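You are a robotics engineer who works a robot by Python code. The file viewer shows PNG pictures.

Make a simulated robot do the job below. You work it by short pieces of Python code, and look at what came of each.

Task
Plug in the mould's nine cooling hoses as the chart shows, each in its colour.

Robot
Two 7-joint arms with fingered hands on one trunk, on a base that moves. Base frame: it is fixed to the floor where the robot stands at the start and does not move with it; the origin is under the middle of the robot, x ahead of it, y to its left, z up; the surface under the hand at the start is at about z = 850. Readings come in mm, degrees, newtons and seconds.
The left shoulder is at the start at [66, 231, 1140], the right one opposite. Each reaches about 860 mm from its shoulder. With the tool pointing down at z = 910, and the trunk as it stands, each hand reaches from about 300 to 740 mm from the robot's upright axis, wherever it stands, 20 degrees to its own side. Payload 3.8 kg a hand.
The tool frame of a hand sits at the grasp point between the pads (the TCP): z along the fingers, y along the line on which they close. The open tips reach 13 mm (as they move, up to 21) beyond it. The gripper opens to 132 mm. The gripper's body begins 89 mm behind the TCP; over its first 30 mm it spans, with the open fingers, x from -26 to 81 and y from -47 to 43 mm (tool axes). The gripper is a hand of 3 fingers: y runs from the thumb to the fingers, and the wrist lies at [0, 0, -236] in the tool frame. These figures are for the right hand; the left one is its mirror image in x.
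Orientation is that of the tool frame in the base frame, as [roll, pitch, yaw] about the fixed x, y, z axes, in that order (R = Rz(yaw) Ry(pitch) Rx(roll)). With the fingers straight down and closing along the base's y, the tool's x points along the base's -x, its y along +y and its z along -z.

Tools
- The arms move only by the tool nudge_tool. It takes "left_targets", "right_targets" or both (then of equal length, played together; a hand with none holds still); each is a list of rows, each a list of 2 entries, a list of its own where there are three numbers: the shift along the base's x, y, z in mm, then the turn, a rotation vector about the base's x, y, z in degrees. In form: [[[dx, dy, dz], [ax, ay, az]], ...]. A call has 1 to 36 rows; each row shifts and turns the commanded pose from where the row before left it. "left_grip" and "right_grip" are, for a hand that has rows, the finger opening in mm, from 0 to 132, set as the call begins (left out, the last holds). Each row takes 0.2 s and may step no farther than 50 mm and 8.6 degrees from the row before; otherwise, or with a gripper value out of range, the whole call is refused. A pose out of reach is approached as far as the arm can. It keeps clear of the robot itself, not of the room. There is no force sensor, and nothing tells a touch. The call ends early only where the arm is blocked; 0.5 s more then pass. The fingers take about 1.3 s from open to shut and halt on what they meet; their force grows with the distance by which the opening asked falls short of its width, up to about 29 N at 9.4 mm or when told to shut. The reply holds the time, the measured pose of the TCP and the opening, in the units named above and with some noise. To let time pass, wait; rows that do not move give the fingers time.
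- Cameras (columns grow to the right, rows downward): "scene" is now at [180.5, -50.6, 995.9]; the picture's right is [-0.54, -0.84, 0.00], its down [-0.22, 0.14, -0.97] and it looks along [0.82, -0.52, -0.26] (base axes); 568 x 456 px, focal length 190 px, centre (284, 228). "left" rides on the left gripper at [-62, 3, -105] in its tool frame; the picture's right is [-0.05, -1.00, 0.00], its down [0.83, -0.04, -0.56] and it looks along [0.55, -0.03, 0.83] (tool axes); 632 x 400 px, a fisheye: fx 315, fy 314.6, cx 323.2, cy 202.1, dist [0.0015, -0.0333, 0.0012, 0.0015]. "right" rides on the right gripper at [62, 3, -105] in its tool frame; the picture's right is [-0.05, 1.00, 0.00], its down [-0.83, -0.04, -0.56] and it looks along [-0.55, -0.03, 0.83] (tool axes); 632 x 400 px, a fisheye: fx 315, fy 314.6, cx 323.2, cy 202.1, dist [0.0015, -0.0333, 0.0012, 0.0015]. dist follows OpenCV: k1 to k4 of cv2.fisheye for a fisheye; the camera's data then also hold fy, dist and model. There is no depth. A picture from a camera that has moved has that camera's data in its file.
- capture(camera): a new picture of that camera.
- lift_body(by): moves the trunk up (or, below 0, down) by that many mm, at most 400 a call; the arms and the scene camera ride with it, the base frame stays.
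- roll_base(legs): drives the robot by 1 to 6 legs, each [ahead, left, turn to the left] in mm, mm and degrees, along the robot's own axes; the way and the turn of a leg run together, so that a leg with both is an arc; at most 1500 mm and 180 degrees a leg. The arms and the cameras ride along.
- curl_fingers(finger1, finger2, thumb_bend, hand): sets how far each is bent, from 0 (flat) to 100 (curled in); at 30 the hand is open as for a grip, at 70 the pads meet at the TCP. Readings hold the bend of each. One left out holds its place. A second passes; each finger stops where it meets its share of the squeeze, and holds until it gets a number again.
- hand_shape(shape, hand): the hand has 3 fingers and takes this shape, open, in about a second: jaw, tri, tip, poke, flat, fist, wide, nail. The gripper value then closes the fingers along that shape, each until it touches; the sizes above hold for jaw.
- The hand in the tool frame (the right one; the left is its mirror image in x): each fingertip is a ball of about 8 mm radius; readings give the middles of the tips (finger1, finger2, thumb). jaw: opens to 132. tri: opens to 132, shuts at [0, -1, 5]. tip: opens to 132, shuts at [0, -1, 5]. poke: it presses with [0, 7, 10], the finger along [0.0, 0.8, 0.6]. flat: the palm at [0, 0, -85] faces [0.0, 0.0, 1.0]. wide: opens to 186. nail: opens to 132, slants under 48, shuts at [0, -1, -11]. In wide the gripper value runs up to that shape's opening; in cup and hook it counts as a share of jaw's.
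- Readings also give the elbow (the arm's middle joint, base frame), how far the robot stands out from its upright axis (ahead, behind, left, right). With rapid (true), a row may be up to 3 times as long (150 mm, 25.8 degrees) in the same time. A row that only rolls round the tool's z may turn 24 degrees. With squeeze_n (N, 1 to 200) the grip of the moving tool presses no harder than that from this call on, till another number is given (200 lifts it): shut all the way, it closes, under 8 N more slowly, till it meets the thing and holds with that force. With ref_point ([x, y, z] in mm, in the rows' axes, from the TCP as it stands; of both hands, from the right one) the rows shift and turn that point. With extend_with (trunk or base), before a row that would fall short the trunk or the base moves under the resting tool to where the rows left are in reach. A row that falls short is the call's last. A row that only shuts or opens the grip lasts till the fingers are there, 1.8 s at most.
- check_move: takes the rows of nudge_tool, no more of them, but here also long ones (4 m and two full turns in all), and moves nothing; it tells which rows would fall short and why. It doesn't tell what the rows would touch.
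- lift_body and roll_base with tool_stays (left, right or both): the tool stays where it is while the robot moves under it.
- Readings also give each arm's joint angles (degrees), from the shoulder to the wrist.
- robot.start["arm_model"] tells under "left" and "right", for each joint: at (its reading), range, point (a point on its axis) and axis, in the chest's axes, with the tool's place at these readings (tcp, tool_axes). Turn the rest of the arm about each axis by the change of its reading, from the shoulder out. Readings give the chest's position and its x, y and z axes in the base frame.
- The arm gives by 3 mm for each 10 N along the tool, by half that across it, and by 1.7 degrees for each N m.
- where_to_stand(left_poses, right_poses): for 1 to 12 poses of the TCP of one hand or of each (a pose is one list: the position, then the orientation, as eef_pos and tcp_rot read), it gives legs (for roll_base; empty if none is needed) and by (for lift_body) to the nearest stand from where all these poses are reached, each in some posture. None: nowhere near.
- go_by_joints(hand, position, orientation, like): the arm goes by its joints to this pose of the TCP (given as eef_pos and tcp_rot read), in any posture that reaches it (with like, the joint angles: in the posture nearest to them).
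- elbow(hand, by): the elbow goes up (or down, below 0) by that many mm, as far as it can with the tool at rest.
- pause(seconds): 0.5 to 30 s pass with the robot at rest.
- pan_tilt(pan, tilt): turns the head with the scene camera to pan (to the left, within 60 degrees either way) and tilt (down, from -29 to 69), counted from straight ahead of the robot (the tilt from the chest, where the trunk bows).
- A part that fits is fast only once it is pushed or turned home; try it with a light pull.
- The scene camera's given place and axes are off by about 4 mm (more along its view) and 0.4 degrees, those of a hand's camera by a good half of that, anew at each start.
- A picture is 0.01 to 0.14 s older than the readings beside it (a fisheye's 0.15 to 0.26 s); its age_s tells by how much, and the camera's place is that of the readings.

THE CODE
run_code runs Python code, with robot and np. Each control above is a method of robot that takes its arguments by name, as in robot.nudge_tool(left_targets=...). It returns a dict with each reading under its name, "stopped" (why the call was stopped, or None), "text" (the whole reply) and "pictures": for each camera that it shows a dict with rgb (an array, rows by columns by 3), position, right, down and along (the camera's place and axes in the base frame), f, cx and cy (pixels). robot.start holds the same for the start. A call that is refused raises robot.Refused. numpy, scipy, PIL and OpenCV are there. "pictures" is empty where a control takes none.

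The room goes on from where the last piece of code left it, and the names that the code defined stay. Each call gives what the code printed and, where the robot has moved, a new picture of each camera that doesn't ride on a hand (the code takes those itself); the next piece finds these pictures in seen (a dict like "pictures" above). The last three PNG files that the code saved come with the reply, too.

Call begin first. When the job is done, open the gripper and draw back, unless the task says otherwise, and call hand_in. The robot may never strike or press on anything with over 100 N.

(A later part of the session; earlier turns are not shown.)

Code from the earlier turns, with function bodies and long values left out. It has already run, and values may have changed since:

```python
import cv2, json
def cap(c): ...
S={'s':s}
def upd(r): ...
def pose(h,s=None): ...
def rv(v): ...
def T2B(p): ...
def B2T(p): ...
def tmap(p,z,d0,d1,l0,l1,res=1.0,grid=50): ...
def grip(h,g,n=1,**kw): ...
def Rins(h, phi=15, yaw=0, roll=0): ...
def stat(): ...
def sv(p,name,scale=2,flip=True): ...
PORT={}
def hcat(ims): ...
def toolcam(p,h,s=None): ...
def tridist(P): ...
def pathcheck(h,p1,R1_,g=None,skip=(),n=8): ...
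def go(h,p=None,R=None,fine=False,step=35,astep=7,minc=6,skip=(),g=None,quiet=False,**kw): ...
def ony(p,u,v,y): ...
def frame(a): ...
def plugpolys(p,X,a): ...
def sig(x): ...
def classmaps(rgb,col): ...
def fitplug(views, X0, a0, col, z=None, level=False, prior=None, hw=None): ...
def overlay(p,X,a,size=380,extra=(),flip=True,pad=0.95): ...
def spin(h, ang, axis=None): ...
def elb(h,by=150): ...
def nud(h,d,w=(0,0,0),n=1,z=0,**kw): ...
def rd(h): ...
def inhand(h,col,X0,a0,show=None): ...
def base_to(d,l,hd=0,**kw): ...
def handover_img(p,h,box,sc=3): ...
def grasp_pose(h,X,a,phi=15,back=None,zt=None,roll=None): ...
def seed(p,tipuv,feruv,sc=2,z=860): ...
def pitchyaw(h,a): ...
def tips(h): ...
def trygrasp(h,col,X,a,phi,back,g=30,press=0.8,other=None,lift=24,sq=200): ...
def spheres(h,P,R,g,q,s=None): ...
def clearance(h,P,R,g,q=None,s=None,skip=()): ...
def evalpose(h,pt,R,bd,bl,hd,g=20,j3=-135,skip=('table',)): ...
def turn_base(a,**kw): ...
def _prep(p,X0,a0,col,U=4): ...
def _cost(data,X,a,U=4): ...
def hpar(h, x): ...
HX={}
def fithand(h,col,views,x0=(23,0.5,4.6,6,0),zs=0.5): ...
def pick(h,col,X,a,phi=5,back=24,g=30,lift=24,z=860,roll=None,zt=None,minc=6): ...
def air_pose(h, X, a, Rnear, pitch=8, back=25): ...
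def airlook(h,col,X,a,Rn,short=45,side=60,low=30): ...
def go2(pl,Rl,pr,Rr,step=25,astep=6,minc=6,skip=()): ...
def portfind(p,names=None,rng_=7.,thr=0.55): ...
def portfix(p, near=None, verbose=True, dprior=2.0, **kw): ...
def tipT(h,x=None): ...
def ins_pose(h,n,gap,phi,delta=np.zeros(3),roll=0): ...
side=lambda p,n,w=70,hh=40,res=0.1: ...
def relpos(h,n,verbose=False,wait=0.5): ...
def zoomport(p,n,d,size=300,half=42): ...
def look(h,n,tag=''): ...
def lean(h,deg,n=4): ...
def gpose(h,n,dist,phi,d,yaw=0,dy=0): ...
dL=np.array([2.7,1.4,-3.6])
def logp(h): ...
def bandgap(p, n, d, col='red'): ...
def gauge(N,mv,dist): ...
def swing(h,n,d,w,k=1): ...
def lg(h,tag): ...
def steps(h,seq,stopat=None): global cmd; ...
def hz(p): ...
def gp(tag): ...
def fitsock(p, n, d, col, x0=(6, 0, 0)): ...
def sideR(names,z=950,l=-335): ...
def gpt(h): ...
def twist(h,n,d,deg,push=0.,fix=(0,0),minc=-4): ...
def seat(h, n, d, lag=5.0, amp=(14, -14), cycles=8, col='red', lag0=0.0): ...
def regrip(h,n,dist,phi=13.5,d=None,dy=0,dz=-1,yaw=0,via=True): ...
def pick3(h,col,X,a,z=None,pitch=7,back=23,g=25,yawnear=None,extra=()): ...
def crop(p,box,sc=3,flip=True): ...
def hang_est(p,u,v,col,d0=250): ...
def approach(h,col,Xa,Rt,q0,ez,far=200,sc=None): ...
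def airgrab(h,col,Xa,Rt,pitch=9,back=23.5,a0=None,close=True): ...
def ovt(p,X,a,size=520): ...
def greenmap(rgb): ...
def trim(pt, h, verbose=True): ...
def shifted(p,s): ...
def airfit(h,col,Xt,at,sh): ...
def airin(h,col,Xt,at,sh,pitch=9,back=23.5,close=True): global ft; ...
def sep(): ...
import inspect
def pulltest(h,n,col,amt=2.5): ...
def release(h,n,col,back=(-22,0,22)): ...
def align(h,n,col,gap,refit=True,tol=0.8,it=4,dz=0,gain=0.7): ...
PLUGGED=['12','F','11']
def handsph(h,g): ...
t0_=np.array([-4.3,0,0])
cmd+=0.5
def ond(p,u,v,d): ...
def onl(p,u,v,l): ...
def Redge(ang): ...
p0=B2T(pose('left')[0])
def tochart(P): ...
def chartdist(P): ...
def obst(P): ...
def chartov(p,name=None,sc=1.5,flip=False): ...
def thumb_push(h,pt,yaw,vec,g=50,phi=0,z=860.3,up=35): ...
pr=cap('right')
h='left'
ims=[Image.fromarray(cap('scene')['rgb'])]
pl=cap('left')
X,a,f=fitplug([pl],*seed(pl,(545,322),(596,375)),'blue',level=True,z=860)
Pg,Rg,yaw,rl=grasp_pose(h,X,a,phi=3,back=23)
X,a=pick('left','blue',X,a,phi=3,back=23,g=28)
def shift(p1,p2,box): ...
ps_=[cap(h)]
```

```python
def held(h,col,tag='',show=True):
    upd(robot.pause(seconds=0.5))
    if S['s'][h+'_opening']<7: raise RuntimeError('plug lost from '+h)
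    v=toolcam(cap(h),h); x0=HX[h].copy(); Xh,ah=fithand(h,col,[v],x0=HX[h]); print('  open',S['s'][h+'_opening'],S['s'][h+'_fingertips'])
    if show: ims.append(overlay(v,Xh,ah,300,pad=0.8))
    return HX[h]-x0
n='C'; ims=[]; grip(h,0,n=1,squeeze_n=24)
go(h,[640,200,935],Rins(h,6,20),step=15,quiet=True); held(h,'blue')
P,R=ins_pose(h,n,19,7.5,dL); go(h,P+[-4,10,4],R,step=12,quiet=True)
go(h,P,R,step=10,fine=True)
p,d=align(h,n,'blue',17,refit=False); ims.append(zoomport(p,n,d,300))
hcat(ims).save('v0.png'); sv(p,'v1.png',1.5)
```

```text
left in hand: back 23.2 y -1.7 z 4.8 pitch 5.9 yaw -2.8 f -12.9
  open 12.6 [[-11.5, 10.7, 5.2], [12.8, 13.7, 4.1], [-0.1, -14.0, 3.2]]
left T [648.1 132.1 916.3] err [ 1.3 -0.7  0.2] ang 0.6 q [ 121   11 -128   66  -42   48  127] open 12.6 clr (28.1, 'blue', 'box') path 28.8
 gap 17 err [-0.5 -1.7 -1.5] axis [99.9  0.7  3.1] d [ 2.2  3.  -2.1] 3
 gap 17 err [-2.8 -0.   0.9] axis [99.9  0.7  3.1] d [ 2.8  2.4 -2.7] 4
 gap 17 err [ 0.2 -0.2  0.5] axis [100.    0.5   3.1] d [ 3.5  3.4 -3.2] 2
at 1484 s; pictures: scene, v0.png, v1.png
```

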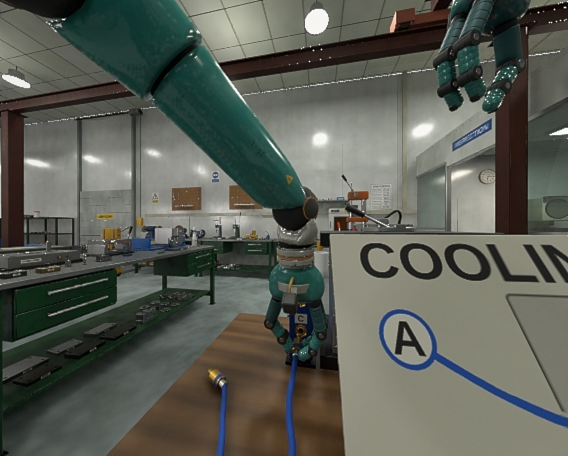

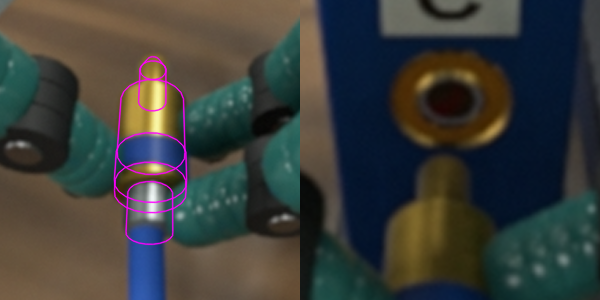

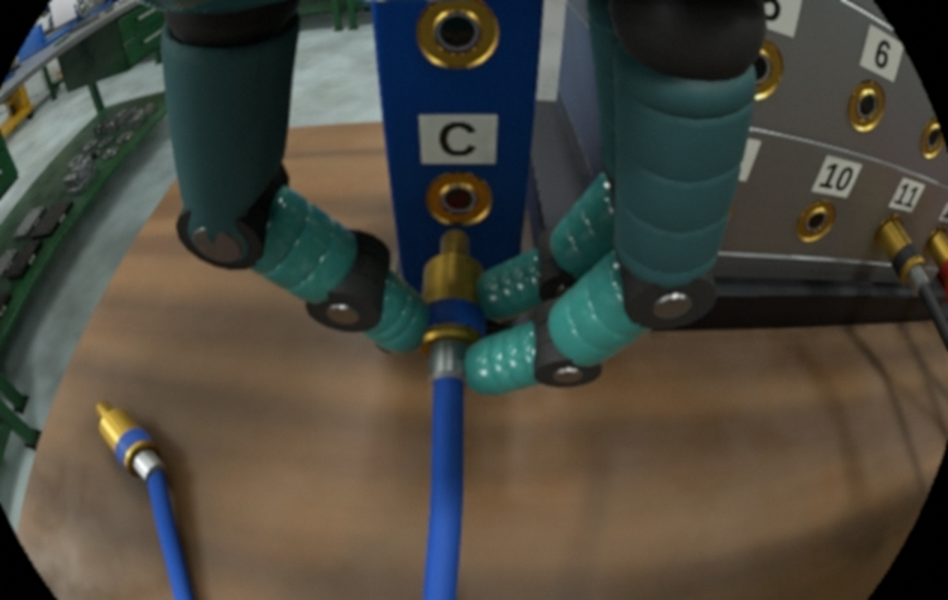

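```python
def feed(h,n,col,maxlag=3.5,dz=0,gap0=4):
    global p0,cmd,t0_
    grip(h,0,n=1,squeeze_n=200)
    p,d=align(h,n,col,gap0,refit=False,dz=dz); ims.append(zoomport(p,n,d,300,half=36))
    t,a_=tipT(h); t0_=t-PORT[n]-d; p0=B2T(pose(h)[0]); cmd=0; out=[]
    for i in range(14):
        m=B2T(pose(h)[0])-p0; dep=t0_[0]+m[0]; lag=cmd-m[0]
        if lag>maxlag or dep>9.5: break
        c=clearance(h,*pose(h),12,S['s'][h+'_joint angles'],S['s'],('table',))[0]
        if c[0]<2.5 and c[2]!='tip': print('too near',c); break
        stp=2 if lag<2 else 1.3
        nud(h,[stp,0,0],z=1); cmd+=stp; m=B2T(pose(h)[0])-p0; out.append('%.1f/%.1f'%(t0_[0]+m[0],cmd-m[0]))
    print('depth/lag',' '.join(out)); g_,p,d=look(h,n,'fed'); print('bandgap %.1f'%bandgap(p,n,d,col),clearance(h,*pose(h),12,S['s'][h+'_joint angles'],S['s'],('table',))[:2])
    m=B2T(pose(h)[0])-p0; return cmd-m[0],g_,d
ims=[]; lag,g_,d=feed(h,n,'blue'); hcat(ims).save('v0.png')
```

```text
gap 4 err [-13.4  -0.1   0.9] axis [100.    0.5   3.1] d [ 4.   3.4 -3.3] 2
 gap 4 err [ 1.3 -0.7 -1.8] axis [100.    0.5   3.1] d [ 2.7  2.9 -2.5] 5
 gap 4 err [0.8 0.6 0.7] axis [100.    0.5   3.1] d [ 2.2  2.6 -3. ] 5
depth/lag -2.0/0.7 0.7/0.0 1.7/1.1 3.7/1.1 5.2/1.6 5.5/3.3 6.7/3.4 7.2/4.2
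fed grasp pt - port [-30.7  -3.6  -0.1] lean 7.5 open 12.6 [[-11.5, 10.7, 5.2], [12.8, 13.7, 4.1], [-0.1, -14.0, 3.2]]
bandgap 11.6 [(3.1, 'blue', 'box'), (20.8, 'mould', 'mj')]
at 1492 s; pictures: scene, v0.png
```

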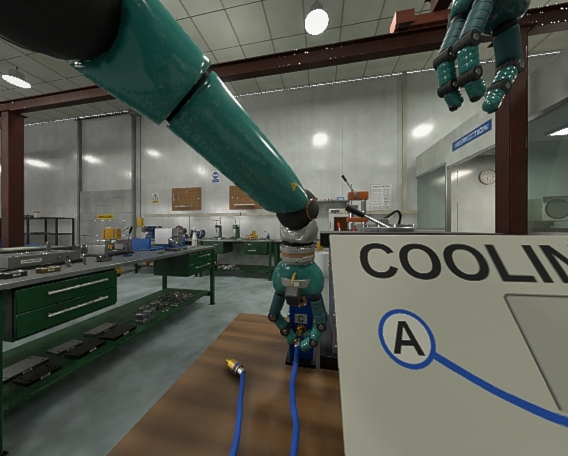

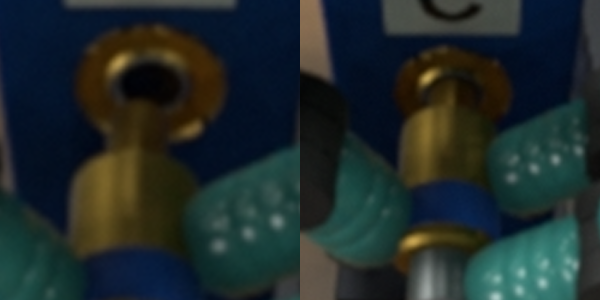

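```python
def relean(h,n,phi,lag,dz=0.):
    nud(h,[-(lag-1.0),0,dz],n=2); grip(h,0,n=3,squeeze_n=5)
    cur=np.degrees(np.arcsin(B2T(pose(h)[1][:,2])[0])); lean(h,phi-cur,n=max(2,int(abs(phi-cur)/1.5))); grip(h,0,n=4,squeeze_n=200)
    return look(h,n,'leaned')
ims=[]
g_,p,d=relean(h,n,13.5,lag,dz=0.7); print('bandgap',bandgap(p,n,d,'blue'))
adv=seat(h,n,np.array([2.7,0,-2.8]),amp=(14,-14),col='blue',lag0=0.7,cycles=10)
g_,p,d=look(h,n); print('bandgap',bandgap(p,n,d,'blue'),clearance(h,*pose(h),12,S['s'][h+'_joint angles'],S['s'],('table',))[:2]); hcat(ims).save('v0.png')
```

```text
leaned grasp pt - port [-31.1  -2.3   0.4] lean 13.5 open 12.2 [[-11.6, 10.9, 5.4], [12.0, 12.9, 5.3], [-0.4, -13.9, 3.0]]
bandgap 12.099999999999895
pushed 0.8 3.9(-0.1,2.0) 2.5(2.0,0.6) 4.4(0.5,2.4) 5.6(2.5,4.4) 6.6(-2.8,4.2) 10.5(3.0,4.8) 11.6(-2.4,6.6) 13.6(3.5,6.7) 13.3(-2.8,8.3) 13.8(2.3,6.0) end 13.8 lag 4.7
 grasp pt - port [-18.8  -2.7   9.5] lean 13.8 open 11.0 [[-11.9, 12.6, 5.6], [11.4, 11.9, 4.5], [0.0, -12.3, 3.5]]
bandgap 7.799999999999912 [(-3.6, 'blue', 'tip'), (15.3, 'mould', 'mj')]
at 1521 s; pictures: scene, v0.png
```

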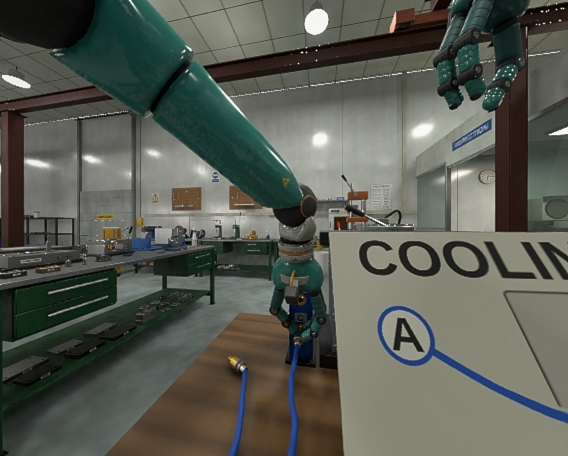

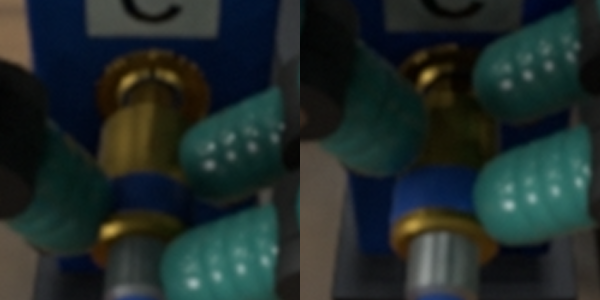

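```python
def twist(h,n,d,deg,push=0.,fix=(0,0),minc=-4):
    P_,R_=pose(h); ref=R_@np.array([0,-0.3,4.4]); Rw=rv(T2B([deg,0,0])); P1=P_+ref-Rw@ref
    w=pathcheck(h,P1,Rw@R_,skip=('table',),n=2)
    if w[0]<minc and w[2] not in('tip',): raise RuntimeError(str(w))
    nud(h,[push,fix[0],fix[1]],[deg,0,0],n=max(2,int(abs(deg)/3)),z=1,ref_point=list(map(float,ref)))
def seat(h,n,d,lag=5.,amp=(14,-14),cycles=10,col='red',lag0=0.,maxadv=11):
    g0=gpt(h); cmdx=g0[0]+lag0; ang=0; hist=[]
    for i in range(6):
        x=gpt(h)[0]; need=x+lag-cmdx
        if need<0.6 or x-g0[0]>maxadv: break
        s_=min(need,2.5); nud(h,[s_,0,0],z=1); cmdx+=s_
    hist.append(gpt(h)[0]); log=['pushed %.1f'%(hist[0]-g0[0])]
    for i in range(cycles):
        tgt=amp[i%2]; x=gpt(h)[0]; s_=float(np.clip(x+lag-cmdx,0,3))
        twist(h,n,d,tgt-ang,push=s_); ang=tgt; cmdx+=s_; g=gpt(h); hist.append(g[0])
        log.append('%.1f(%.1f,%.1f)'%(g[0]-g0[0],g[1]-g0[1],g[2]-g0[2]))
        if S['s']['stopped'] or S['s'][h+'_opening']<8 or abs(g[2]-g0[2])>4.5 or g[0]-g0[0]>maxadv: print('TROUBLE',S['s'][h+'_opening']); break
        if i>=2 and hist[-1]-hist[0]>4 and max(hist[-2:])-max(hist[:-2])<0.4: break
    twist(h,n,d,-ang); x=gpt(h)[0]; log.append('end %.1f lag %.1f'%(x-g0[0],cmdx-x)); print(' '.join(log))
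    nud(h,[-(cmdx-x-0.7),0,0],n=2)
    return x-g0[0]
ims=[]
grip(h,27,n=3); nud(h,[-10,0,0],n=3); g_,p,d=look(h,n,'open'); print('bandgap',bandgap(p,n,d,'blue'))
d=regrip(h,n,28.5,phi=13.5,dy=-2.5,dz=-1.0,via=False); print('bandgap',bandgap(cap(h),n,d,'blue')); hcat(ims).save('v0.png')
```

```text
open grasp pt - port [-27.7   1.    3. ] lean 13.6 open 26.5 [[-12.2, 21.9, 4.9], [11.6, 21.4, 5.4], [-0.1, -22.2, 3.5]]
bandgap 7.399999999999913
gripped grasp pt - port [-28.   -3.8  -0.5] lean 13.2 open 11.8 [[-12.4, 12.1, 4.7], [11.3, 15.1, 3.7], [-0.2, -12.6, 4.1]]
bandgap 6.7999999999999154
at 1536 s; pictures: scene, v0.png
```

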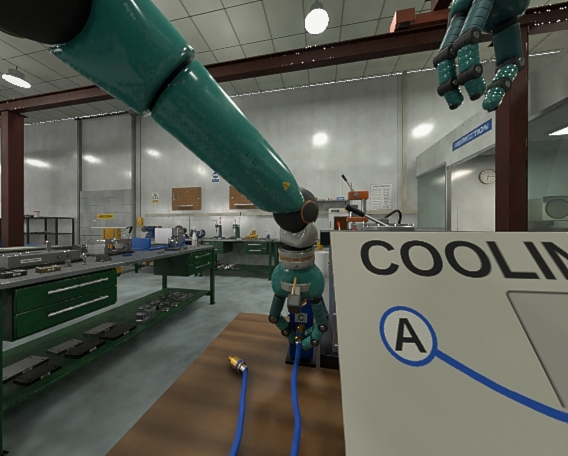

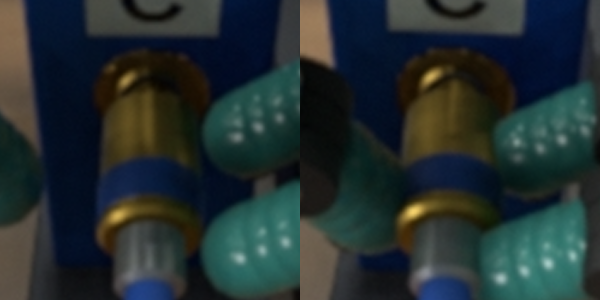

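```python
ims=[]
adv=seat(h,n,None,amp=(14,-14),col='blue',maxadv=8.5)
g_,p,d=look(h,n); print('bandgap',bandgap(p,n,d,'blue'),clearance(h,*pose(h),12,S['s'][h+'_joint angles'],S['s'],('table',))[:2]); hcat(ims).save('v0.png')
```

```text
pushed 0.4 1.8(0.9,-1.5) 1.6(-0.7,-2.4) 4.1(0.3,-0.9) 3.6(-0.3,-0.9) 5.0(1.0,-1.7) 6.8(-0.7,-2.3) 7.0(1.2,-0.7) 8.1(-0.5,-0.8) 6.9(-0.1,-0.8) 8.0(0.6,-0.7) end 7.9 lag 5.1
 grasp pt - port [-21.5  -3.9  -0.4] lean 13.1 open 13.1 [[-12.2, 12.1, 4.0], [12.5, 15.2, 4.0], [0.8, -13.5, 2.0]]
bandgap -2.0000000000000533 [(-1.8, 'blue', 'tip'), (15.2, 'mould', 'mj')]
at 1560 s; pictures: scene, v0.png
```

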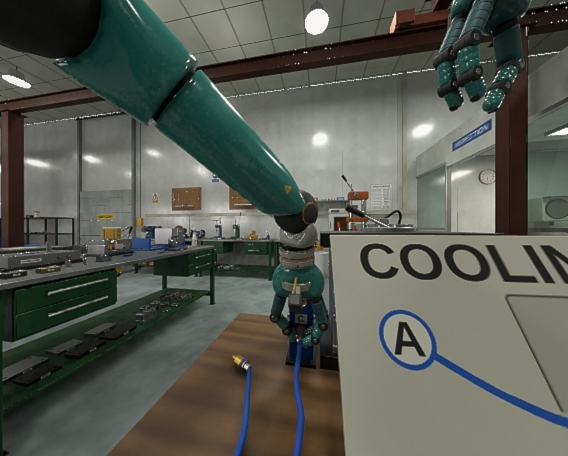

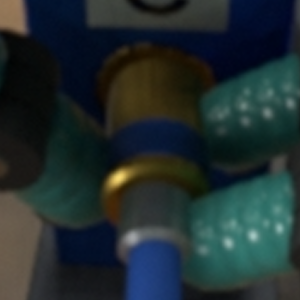

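```python
ims=[]
pulltest(h,n,'blue'); p=release(h,n,'blue',back=(-22,0,26)); PLUGGED.append('C')
def sideL(names,z=950,l=235,d=668):
    go('left',[650,l-35,z+50],Rins('left',10,-40),step=20,g=50,quiet=True)
    go('left',[d,l,z],Rins('left',15,-85),step=20,minc=3,quiet=True)
    upd(robot.pause(seconds=0.7)); pl=cap('left')
    hcat([side(pl,n,70,40,0.13) for n in names]).save('v1.png'); return pl
hcat(ims).save('v0.png'); pl=sideL(['C']); sv(pl,'v2.png',1.5)
```

```text
pull: moved 0.3 of 2.5 bandgap -2.1
released: bandgap -1.4
at 1569 s; pictures: scene, v0.png, v1.png, v2.png
```

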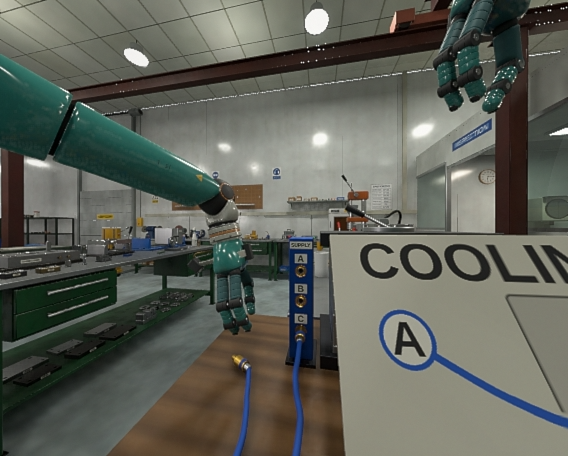

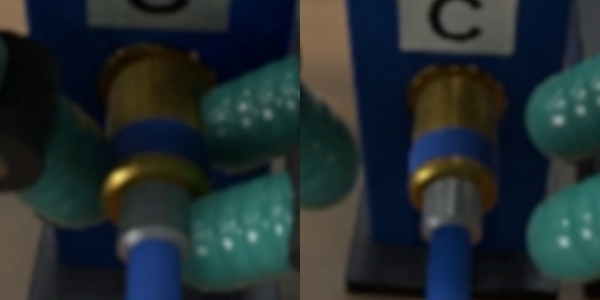

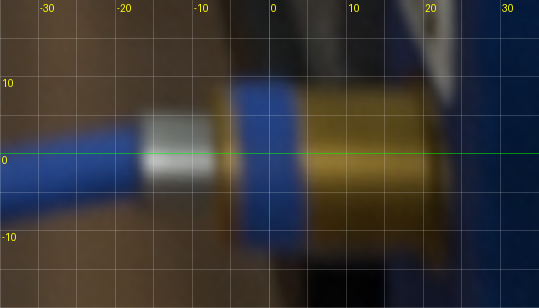

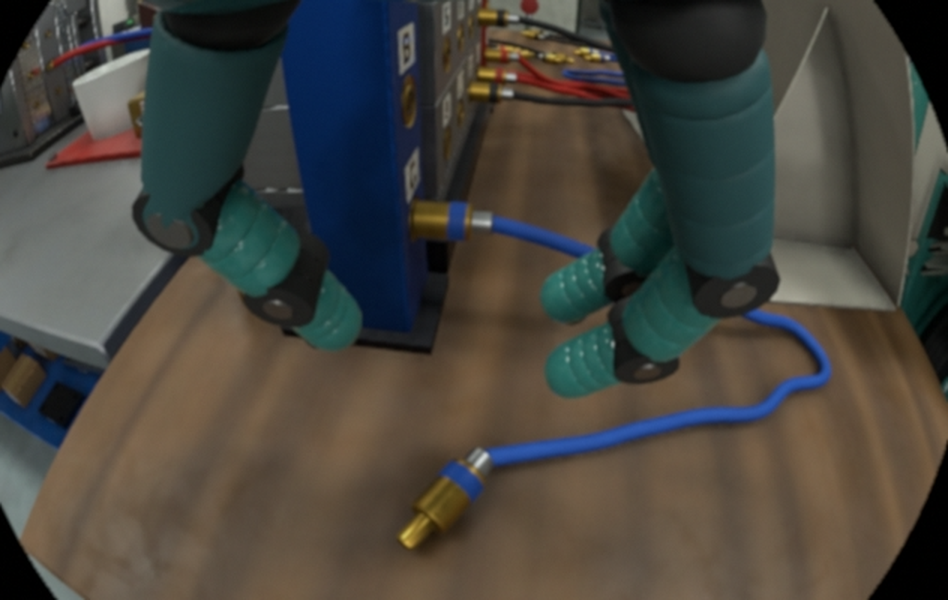

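```python
go('left',[600,240,1100],Rins('left',10,-30),quiet=True); go('left',[560,260,1270],Rins('left',5,10),g=28,quiet=True)
turn_base(-15.5); base_to(132,-545); stat()
go('right',[540,-820,1150],Rins('right',5,10),g=28,quiet=True)
go('left',[520,-545,1150],Rins('left',3,10),quiet=True); elb('left')
go('left',[515,-565,990],Rins('left',3,16))
upd(robot.pause(seconds=0.6)); pl=cap('left'); sv(pl,'v0.png',1.5)
```

```text
base [128.3  50.4   0. ] None
base [ 135.7 -529.2    0.7] None
t 1579.8 base [ 135.7 -529.2    0.7] chest [ 115.5 -528.4 1185.1]
  left [ 605.6 -433.3 1267.4] q [146.6, 43.8, -117.4, 70.7, -38.1, 88.7, 126.6] elbow [ 350.6 -248.3 1464. ] open 28.2 clear 327
  right [ 564.  -800.4 1287.4] q [143.0, 75.4, -105.9, 86.1, -54.1, 100.9, 116.6] elbow [ 305.1 -959.3 1422. ] open 30.0 clear 546
left elbow [ 283.8 -379.8 1500.9] q [ 166   22 -141   92   -6   61  139] None
left T [ 515.1 -563.7  988.2] err [ 0.1  1.3 -1.8] ang 0.6 q [ 151   12 -137   99  -14   38  155] open 28.2 clr (122.8, 'table', 'tip') path 124.4
at 1588 s; pictures: scene, v0.png
```

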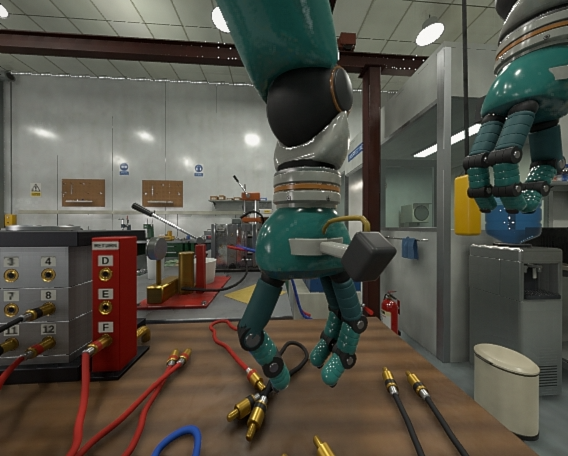

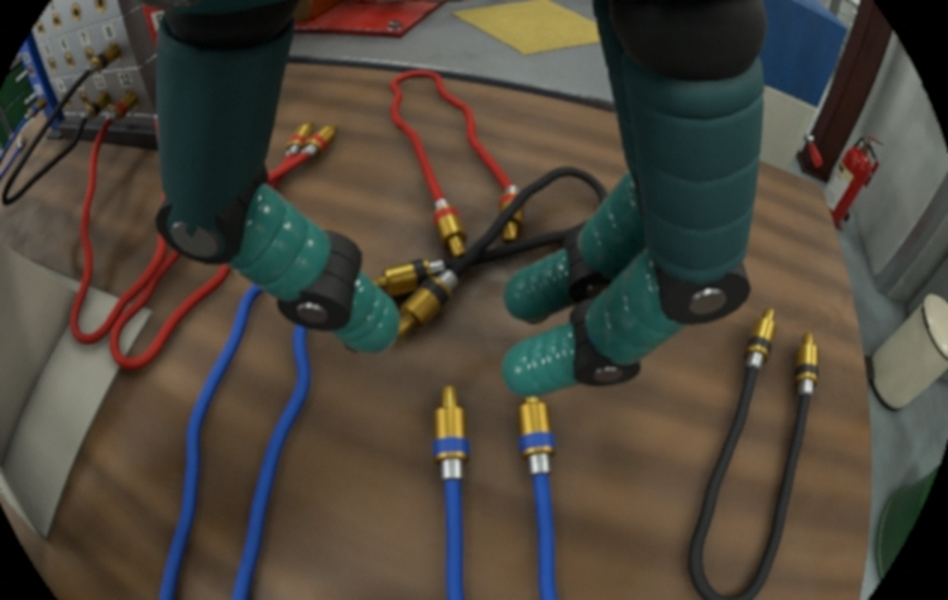

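```python
X,a,f=fitplug([pl],*seed(pl,(449,387),(452,468),1.5),'blue',level=True,z=860); print(B2T(X),B2T(a)*100,f)
X,a=pick('left','blue',X,a,phi=4,back=23.5,g=26)
assert S['s']['left_opening']>9
go('left',[520,-520,940],Rins('left',6,16),step=15,quiet=True)
go('left',[520,-420,1010],Rins('left',10,25,-10),step=15)
go('right',[530,-640,1010],Rins('right',3,15),step=25)
upd(robot.pause(seconds=0.8)); pr=cap('right'); sv(pr,'v1.png',1.5)
```

```text
[ 539.9 -550.3  860. ] [92.7 37.5  0. ] -8.339055826495855
plug [ 538.2 -549.9  860. ] [92.8 37.3  0. ] -13.3
aim [ 516.5 -558.9  864.8] 21.9 -4.0
left T [ 516.1 -558.6  868.9] err [-0.3  0.3  0.1] ang 0.2 q [ 139    1 -143  100  -13   18  160] open 26.9 clr (33.8, 'table', 'md') path 33.9
tips z [861.  862.5 860.2]
left [ 518.6 -558.   863.8] [175.6, -3.8, 1.7] open 13.9 [[-12.0, 11.3, 4.3], [12.7, 12.9, 5.0], [0.0, -14.1, 2.9]]
left [ 516.7 -557.3  887.2] [175.7, -3.8, 1.9] open 13.8 [[-12.0, 11.3, 4.3], [12.7, 12.9, 5.0], [0.0, -14.1, 2.9]]
left in hand: back 23.0 y -1.8 z 5.4 pitch 6.3 yaw -2.7 f -13.1
Traceback (most recent call last):
  File "code200", line 5, in <module>
    go('left',[520,-420,1010],Rins('left',10,25,-10),step=15)
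    ~~^^^^^^^^^^^^^^^^^^^^^^^^^^^^^^^^^^^^^^^^^^^^^^^^^^^^^^^
  File "code26", line 54, in go
    if 'would fall short' in t: raise RuntimeError(t)
                                ^^^^^^^^^^^^^^^^^^^^^
RuntimeError: left hand would fall short: row 8, 9 (row 8: joint 3, 7 at its end (1 is at the shoulder); short by 7.0 mm and 1.0 degrees; another posture of the arm reaches the last pose; with extend_with the robot looks for a place from which the rows are in reach)
left fingertips at the last pose, as now bent (base frame): [[330.0, -589.0, 1005.0], [354.0, -588.0, 1009.0], [340.0, -563.0, 1004.0]]
at 1602 s; pictures: scene, v0.png
```

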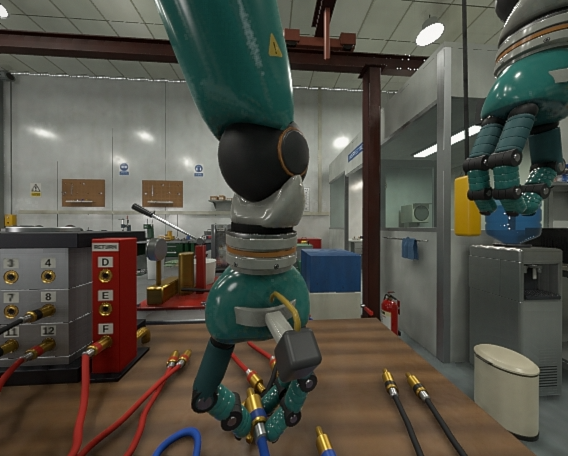

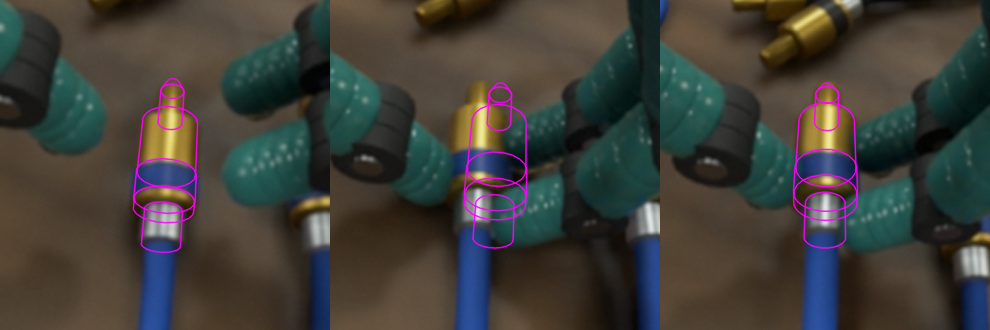

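```python
go('left',[545,-440,1020],Rins('left',8,12,-5),step=15)
go('right',[530,-650,1030],Rins('right',3,15),step=25)
upd(robot.pause(seconds=0.8)); pr=cap('right'); sv(pr,'v1.png',1.5)
```

```text
left T [ 545.4 -439.2 1020.3] err [0.4 0.8 0.3] ang 0.6 q [ 153   32 -147  115  -29   29  147] open 13.4 clr (62.0, 'chart', 'palm') path 61.8
right T [ 528.2 -651.8 1026. ] err [-1.8 -1.8 -4. ] ang 0.4 q [ 125   59 -111  117  -68   63  146] open 26.5 clr (102.1, 'other mj', 'mj') path 100.3
at 1608 s; pictures: scene, v1.png
```

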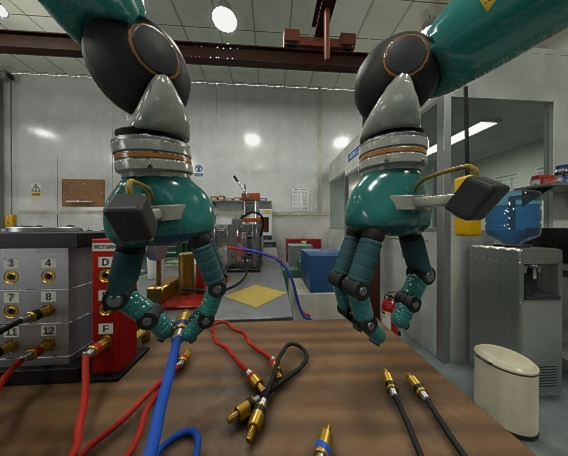

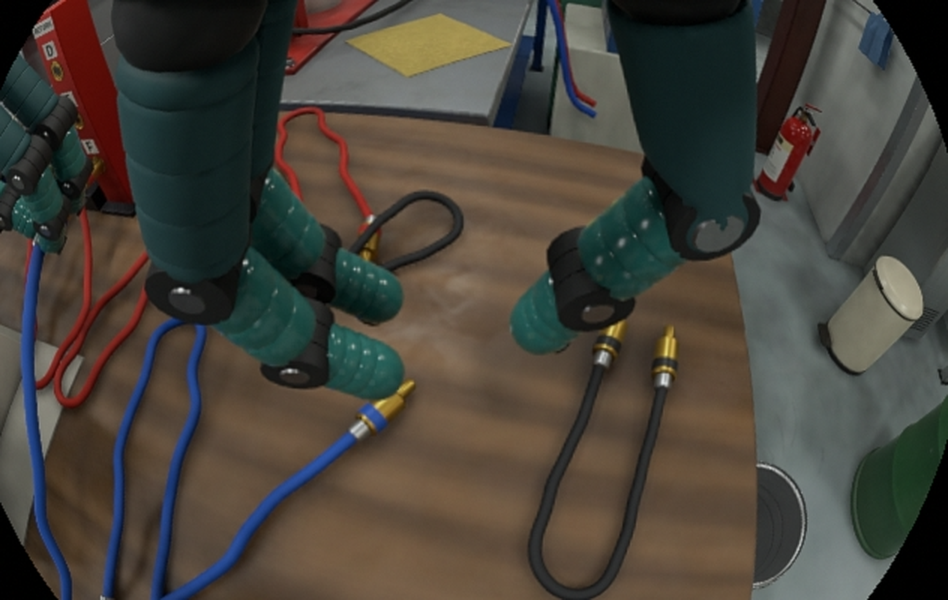

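```python
X,a,f=fitplug([pr],*seed(pr,(413,383),(360,430),1.5),'blue',level=True,z=860); print(B2T(X),B2T(a)*100,f)
elb('right')
Pg,Rg,yaw,rl=grasp_pose('right',X,a,phi=4,back=23); print(Pg,yaw)
go('right',Pg+[0,0,70],Rg)
X,a=pick('right','blue',X,a,phi=4,back=23,g=28)
```

```text
[ 573.4 -603.8  860. ] [ 84.8 -53.    0. ] -7.094560623161626
right elbow [ 358.2 -803.4 1466.6] q [ 149   43 -144  116  -39   40  125] None
[ 554.  -591.4  864.8] -32.012295589331835
right T [ 557.  -591.7  938. ] err [ 3.  -0.2  3.2] ang 0.8 q [ 141   23 -147  108  -29   23  170] open 26.5 clr (61.1, 'other mj', 'cam') path 61.7
Traceback (most recent call last):
  File "code202", line 5, in <module>
    X,a=pick('right','blue',X,a,phi=4,back=23,g=28)
        ~~~~^^^^^^^^^^^^^^^^^^^^^^^^^^^^^^^^^^^^^^^
  File "code50", line 34, in pick
    go(h,Pg+[0,0,30],Rg,fine=True,skip=('table',),g=g,quiet=True,minc=minc)
    ~~^^^^^^^^^^^^^^^^^^^^^^^^^^^^^^^^^^^^^^^^^^^^^^^^^^^^^^^^^^^^^^^^^^^^^
  File "code26", line 54, in go
    if 'would fall short' in t: raise RuntimeError(t)
                                ^^^^^^^^^^^^^^^^^^^^^
RuntimeError: right hand would fall short: row 2 (row 2: joint 3, 7 at its end (1 is at the shoulder); short by 12.0 mm and 1.0 degrees; another posture of the arm reaches the last pose; with extend_with the robot looks for a place from which the rows are in reach)
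right fingertips at the last pose, as now bent (base frame): [[318.0, -725.0, 890.0], [333.0, -744.0, 891.0], [289.0, -762.0, 889.0]]
at 1611 s; pictures: scene
```

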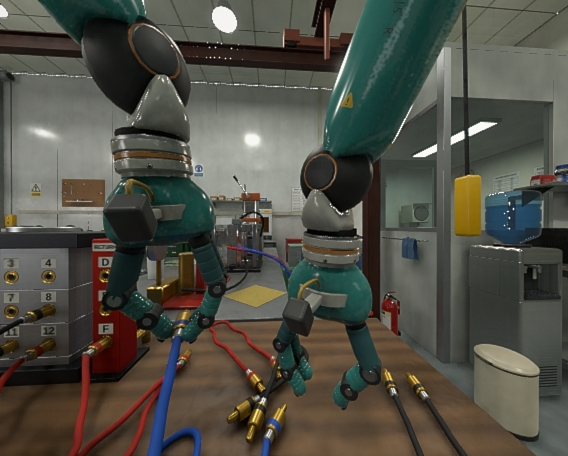

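```python
nud('left',[0,0,0],[0,0,-10],n=3)
turn_base(-13,tool_stays='both'); stat()
X,a=pick('right','blue',X,a,phi=4,back=23,g=28)
```

```text
base [ 134.1 -528.4  -12.2] None
t 1615.5 base [ 134.1 -528.4  -12.2] chest [ 119.3 -525.  1182.6]
  left [ 546.5 -440.3 1018.7] q [152.2, 53.3, -147.9, 126.1, -56.8, 33.4, 162.7] elbow [ 400.9 -241.1 1464.1] open 13.3 clear 164
  right [ 555.9 -593.1  938.4] q [140.1, 15.1, -137.6, 96.8, -28.4, 31.2, 165.1] elbow [ 367.2 -716.6 1394.8] open 26.5 clear 278
plug [ 630.4 -648.8  860. ] [90.7 42.2  0. ] 0.1
aim [ 609.4 -658.3  864.8] 24.9 4.0
right T [ 609.1 -657.3  869.3] err [-0.3  1.   0.5] ang 0.4 q [ 117   26 -128   82  -47   41  105] open 26.5 clr (34.7, 'table', 'md') path 33.9
tips z [861.2 863.2 861.4]
right [ 608.5 -657.2  863.6] [176.4, 4.1, -176.1] open 0.0 [[12.0, 0.5, 3.1], [-11.6, 0.3, 2.7], [-0.2, -0.6, 1.3]]
right [ 608.4 -659.4  884.4] [176.4, 4.1, -176.1] open 0.0 [[12.1, -1.1, 3.4], [-11.6, 0.3, 2.7], [0.1, -0.9, 1.1]]
LOST
at 1634 s; pictures: scene, v0.png
```

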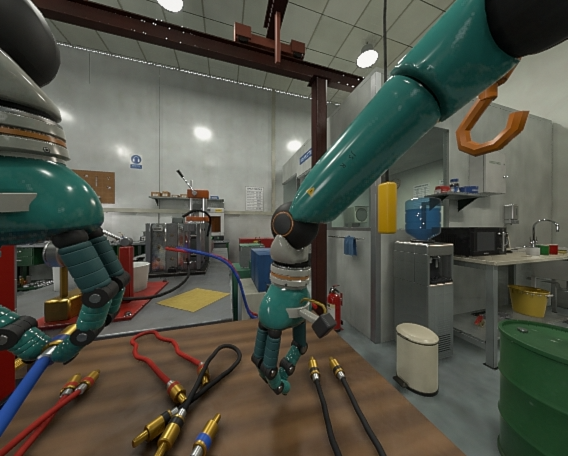

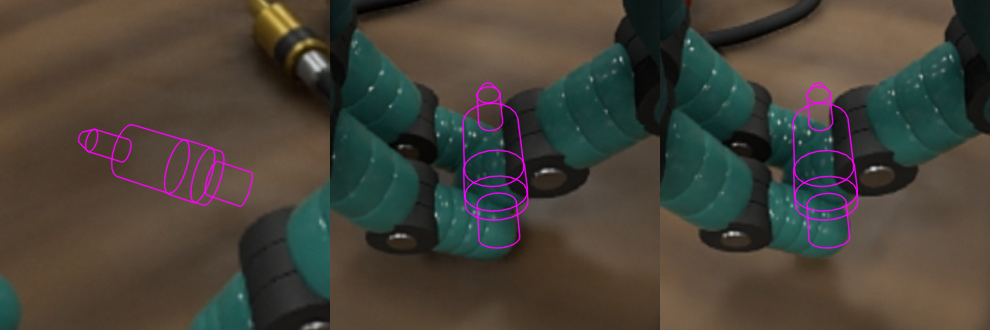

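```python
src=inspect.getsource(pick).replace("A2=cap(h); X,a,f=fitplug([A2],X,a,col,level=True,z=z);","A2=cap(h); X_=X; X,a,f=fitplug([A2],X,a,col,level=True,z=z)\n    if f>-7 or np.linalg.norm(X-X_)>15:\n        sv(A2,'v0.png',1.5); raise RuntimeError('plug not where expected %.1f'%f)\n    pass;")
exec(src); pick_src=src
go('right',[570,-620,960],Rins('right',3,-15),g=40)
upd(robot.pause(seconds=0.8)); pr=cap('right'); sv(pr,'v0.png',1.5); ims=[]; held('left','blue'); hcat(ims).save('v1.png')
```

```text
right T [ 568.9 -618.8  960.7] err [-1.1  1.2  0.7] ang 0.1 q [ 136   21 -133   92  -36   43  149] open 40.5 clr (82.6, 'other mj', 'px') path 28.3
left in hand: back 22.4 y -1.3 z 5.2 pitch 3.8 yaw -3.4 f -13.4
  open 13.6 [[-11.7, 11.4, 5.2], [12.7, 12.9, 5.0], [0.0, -14.1, 2.9]]
at 1637 s; pictures: scene, v0.png, v1.png
```

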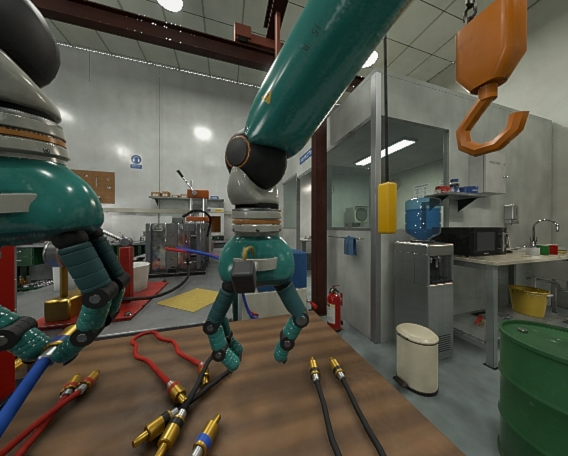

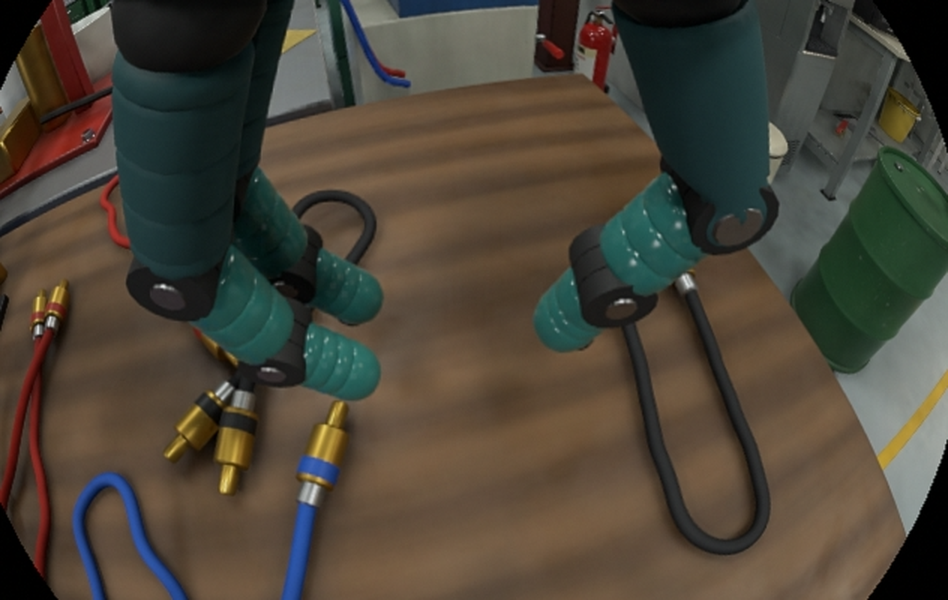

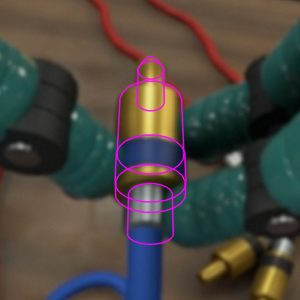

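```python
X,a,f=fitplug([pr],*seed(pr,(340,402),(311,494),1.5),'blue',level=True,z=860); print(B2T(X),B2T(a)*100,f)
Pg,Rg,yaw,rl=grasp_pose('right',X,a,phi=4,back=23); print(Pg,yaw,pathcheck('right',T2B(Pg),Rg,28,('table',)))
X,a=pick('right','blue',X,a,phi=4,back=23,g=26)
```

```text
[ 594.6 -562.3  860. ] [ 86. -51.   0.] -12.018309250623386
[ 574.9 -550.4  864.8] -30.661696746655767 (24.6, 'other mj', 'wrist', np.float64(1.0))
plug [ 596.2 -563.7  860. ] [ 86.7 -49.8   0. ] -13.8
aim [ 576.4 -552.   864.8] -29.9 4.0
right T [ 577.1 -552.4  869. ] err [ 0.7 -0.4  0.2] ang 0.3 q [ 130    5 -137   84  -30   32  166] open 28.0 clr (28.2, 'other px', 'wrist') path 27.7
tips z [859.8 861.2 859.7]
right [ 576.7 -552.4  865.7] [176.2, 3.9, 129.3] open 12.8 [[11.8, 14.3, 5.0], [-11.9, 14.5, 4.7], [0.1, -11.8, 2.6]]
right [ 576.2 -551.   890.8] [176.2, 3.8, 129.3] open 12.7 [[11.8, 14.3, 5.0], [-12.2, 15.0, 5.9], [0.1, -11.8, 2.6]]
right in hand: back 20.3 y 3.0 z 5.2 pitch 4.4 yaw -5.9 f -14.2
at 1650 s; pictures: scene, v0.png
```

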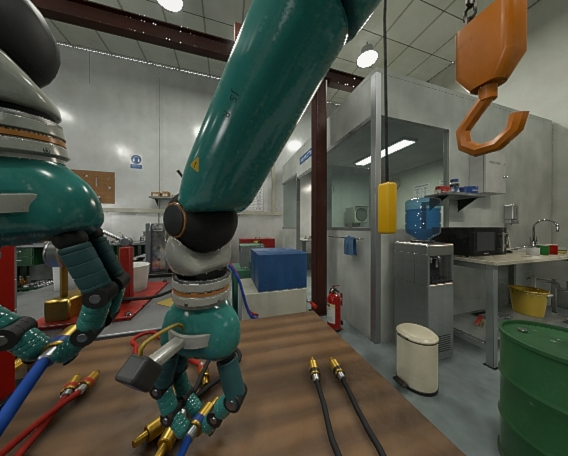

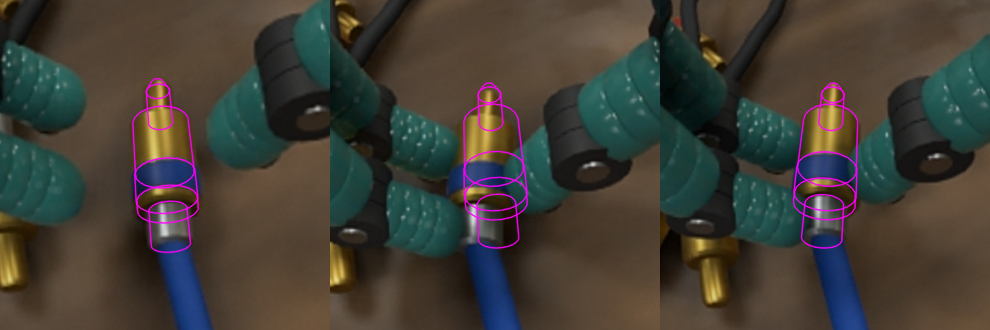

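```python
h='right'; P1=B2T(pose(h)[0]); aT=B2T(a)
go(h,[P1[0],P1[1],866],step=8,fine=True,skip=('table',),quiet=True); grip(h,22,n=3)
go(h,np.array([P1[0],P1[1],865.3])-2.8*aT,step=4,fine=True,skip=('table',),quiet=True); print(tips(h)[:,2])
grip(h,0,n=5,squeeze_n=200); nud(h,[0,0,25],n=5,z=1)
ims=[]; held(h,'blue'); hcat(ims).save('v0.png')
```

```text
[861.2 863.1 860.3]
Traceback (most recent call last):
  File "code206", line 5, in <module>
    ims=[]; held(h,'blue'); hcat(ims).save('v0.png')
            ~~~~^^^^^^^^^^
  File "code193", line 3, in held
    if S['s'][h+'_opening']<7: raise RuntimeError('plug lost from '+h)
                               ^^^^^^^^^^^^^^^^^^^^^^^^^^^^^^^^^^^^^^^
RuntimeError: plug lost from right
at 1662 s; pictures: scene
```

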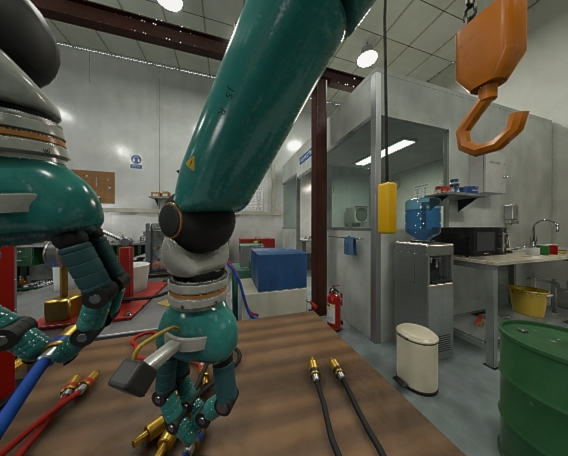

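```python
go(h,B2T(pose(h)[0])+[0,-10,15],g=40,quiet=True,skip=('table',))
upd(robot.pause(seconds=0.8)); pr=cap('right'); sv(pr,'v0.png',1.5)
```

```text
at 1663 s; pictures: scene, v0.png
```

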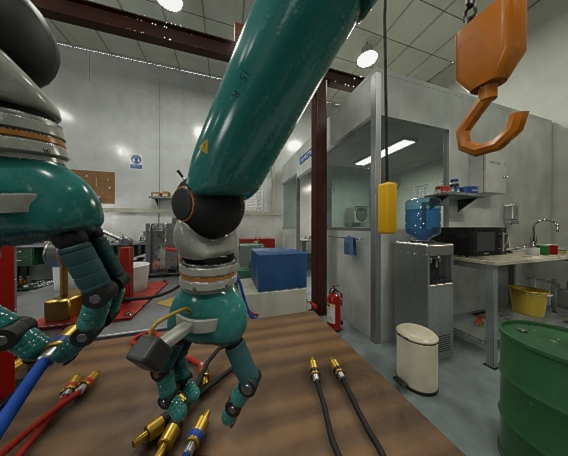

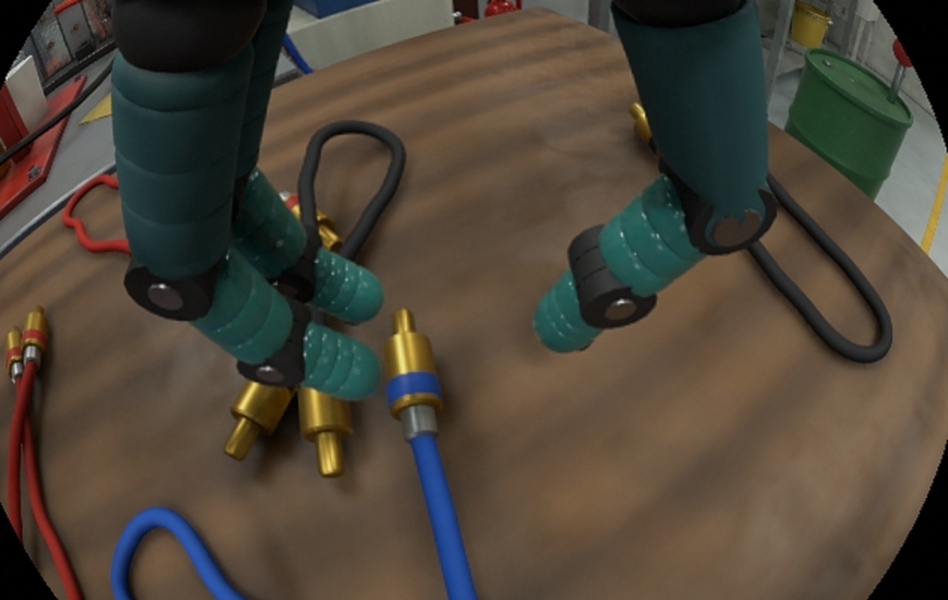

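```python
X,a,f=fitplug([pr],*seed(pr,(403,310),(420,423),1.5),'blue',level=True,z=860); print(B2T(X),B2T(a)*100,f)
X,a=pick('right','blue',X,a,phi=3,back=24.5,g=25)
```

```text
[ 605.8 -550.6  860. ] [ 93.  -36.7   0. ] -13.521572573048092
plug [ 605.5 -551.2  860. ] [ 93.2 -36.4   0. ] -14.7
aim [ 582.7 -542.   864.7] -21.3 3.5
right T [ 582.1 -539.8  868.7] err [-0.6  2.2  0. ] ang 0.2 q [ 128    5 -135   80  -32   35  157] open 25.4 clr (19.9, 'other px', 'wrist') path 22.0
tips z [860.4 861.2 861. ]
right [ 582.5 -542.5  863.2] [177.0, 3.1, 137.9] open 15.1 [[12.4, 7.9, 3.6], [-12.3, 11.0, 4.7], [-0.3, -16.8, 1.7]]
right [ 582.7 -541.2  886.3] [176.6, 3.0, 137.9] open 15.0 [[12.4, 7.9, 3.6], [-12.3, 11.0, 4.7], [-0.3, -16.8, 1.7]]
right in hand: back 24.5 y -1.1 z 5.1 pitch 4.3 yaw -2.5 f -14.6
at 1676 s; pictures: scene, v0.png
```

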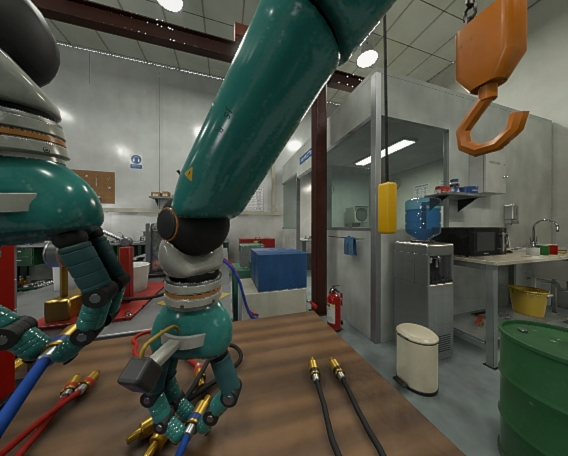

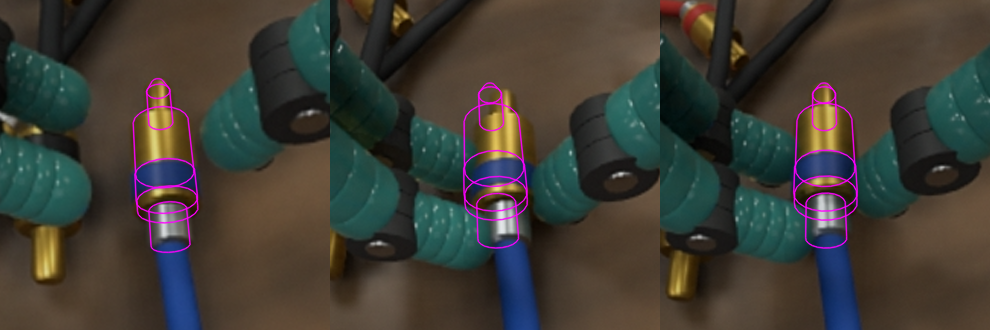

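```python
go('right',[590,-640,1020],Rins('right',8,-10),step=18,quiet=True)
turn_base(12.2,tool_stays='both')
go2([620,-430,1200],Rins('left',20,5),[620,-640,1200],Rins('right',20,-5),step=20)
go2([640,-420,1370],Rins('left',35,5),[640,-640,1370],Rins('right',35,-5),step=20)
ims=[]; held('left','blue'); held('right','blue'); hcat(ims).save('v0.png')
```

```text
base [ 136.3 -530.     0.7] None
left T [ 620.9 -430.7 1206.4] q [ 154   50 -123   95  -52   66  150] open 13.5 clr (95.2, 'other mj', 'mj')
right T [ 625.1 -638.8 1198. ] q [ 153   52 -124   97  -54   66  150] open 15.0 clr (95.2, 'other mj', 'mj')
left T [ 636.7 -419.2 1373.5] q [ 158   51 -113   80  -60   79  145] open 13.5 clr (102.7, 'other wrist', 'wrist')
right T [ 635.4 -640.9 1372.3] q [ 157   53 -112   81  -62   80  146] open 15.0 clr (102.7, 'other wrist', 'wrist')
left in hand: back 21.6 y -2.9 z 4.9 pitch 5.2 yaw -4.1 f -7.8
  open 13.5 [[-12.3, 11.9, 5.0], [12.7, 12.9, 5.0], [-0.2, -12.4, 2.9]]
right in hand: back 26.3 y -0.4 z 5.1 pitch 1.2 yaw -2.9 f -9.2
  open 15.0 [[11.7, 8.7, 3.5], [-12.3, 11.0, 4.7], [-0.3, -16.8, 1.7]]
at 1688 s; pictures: scene, v0.png
```

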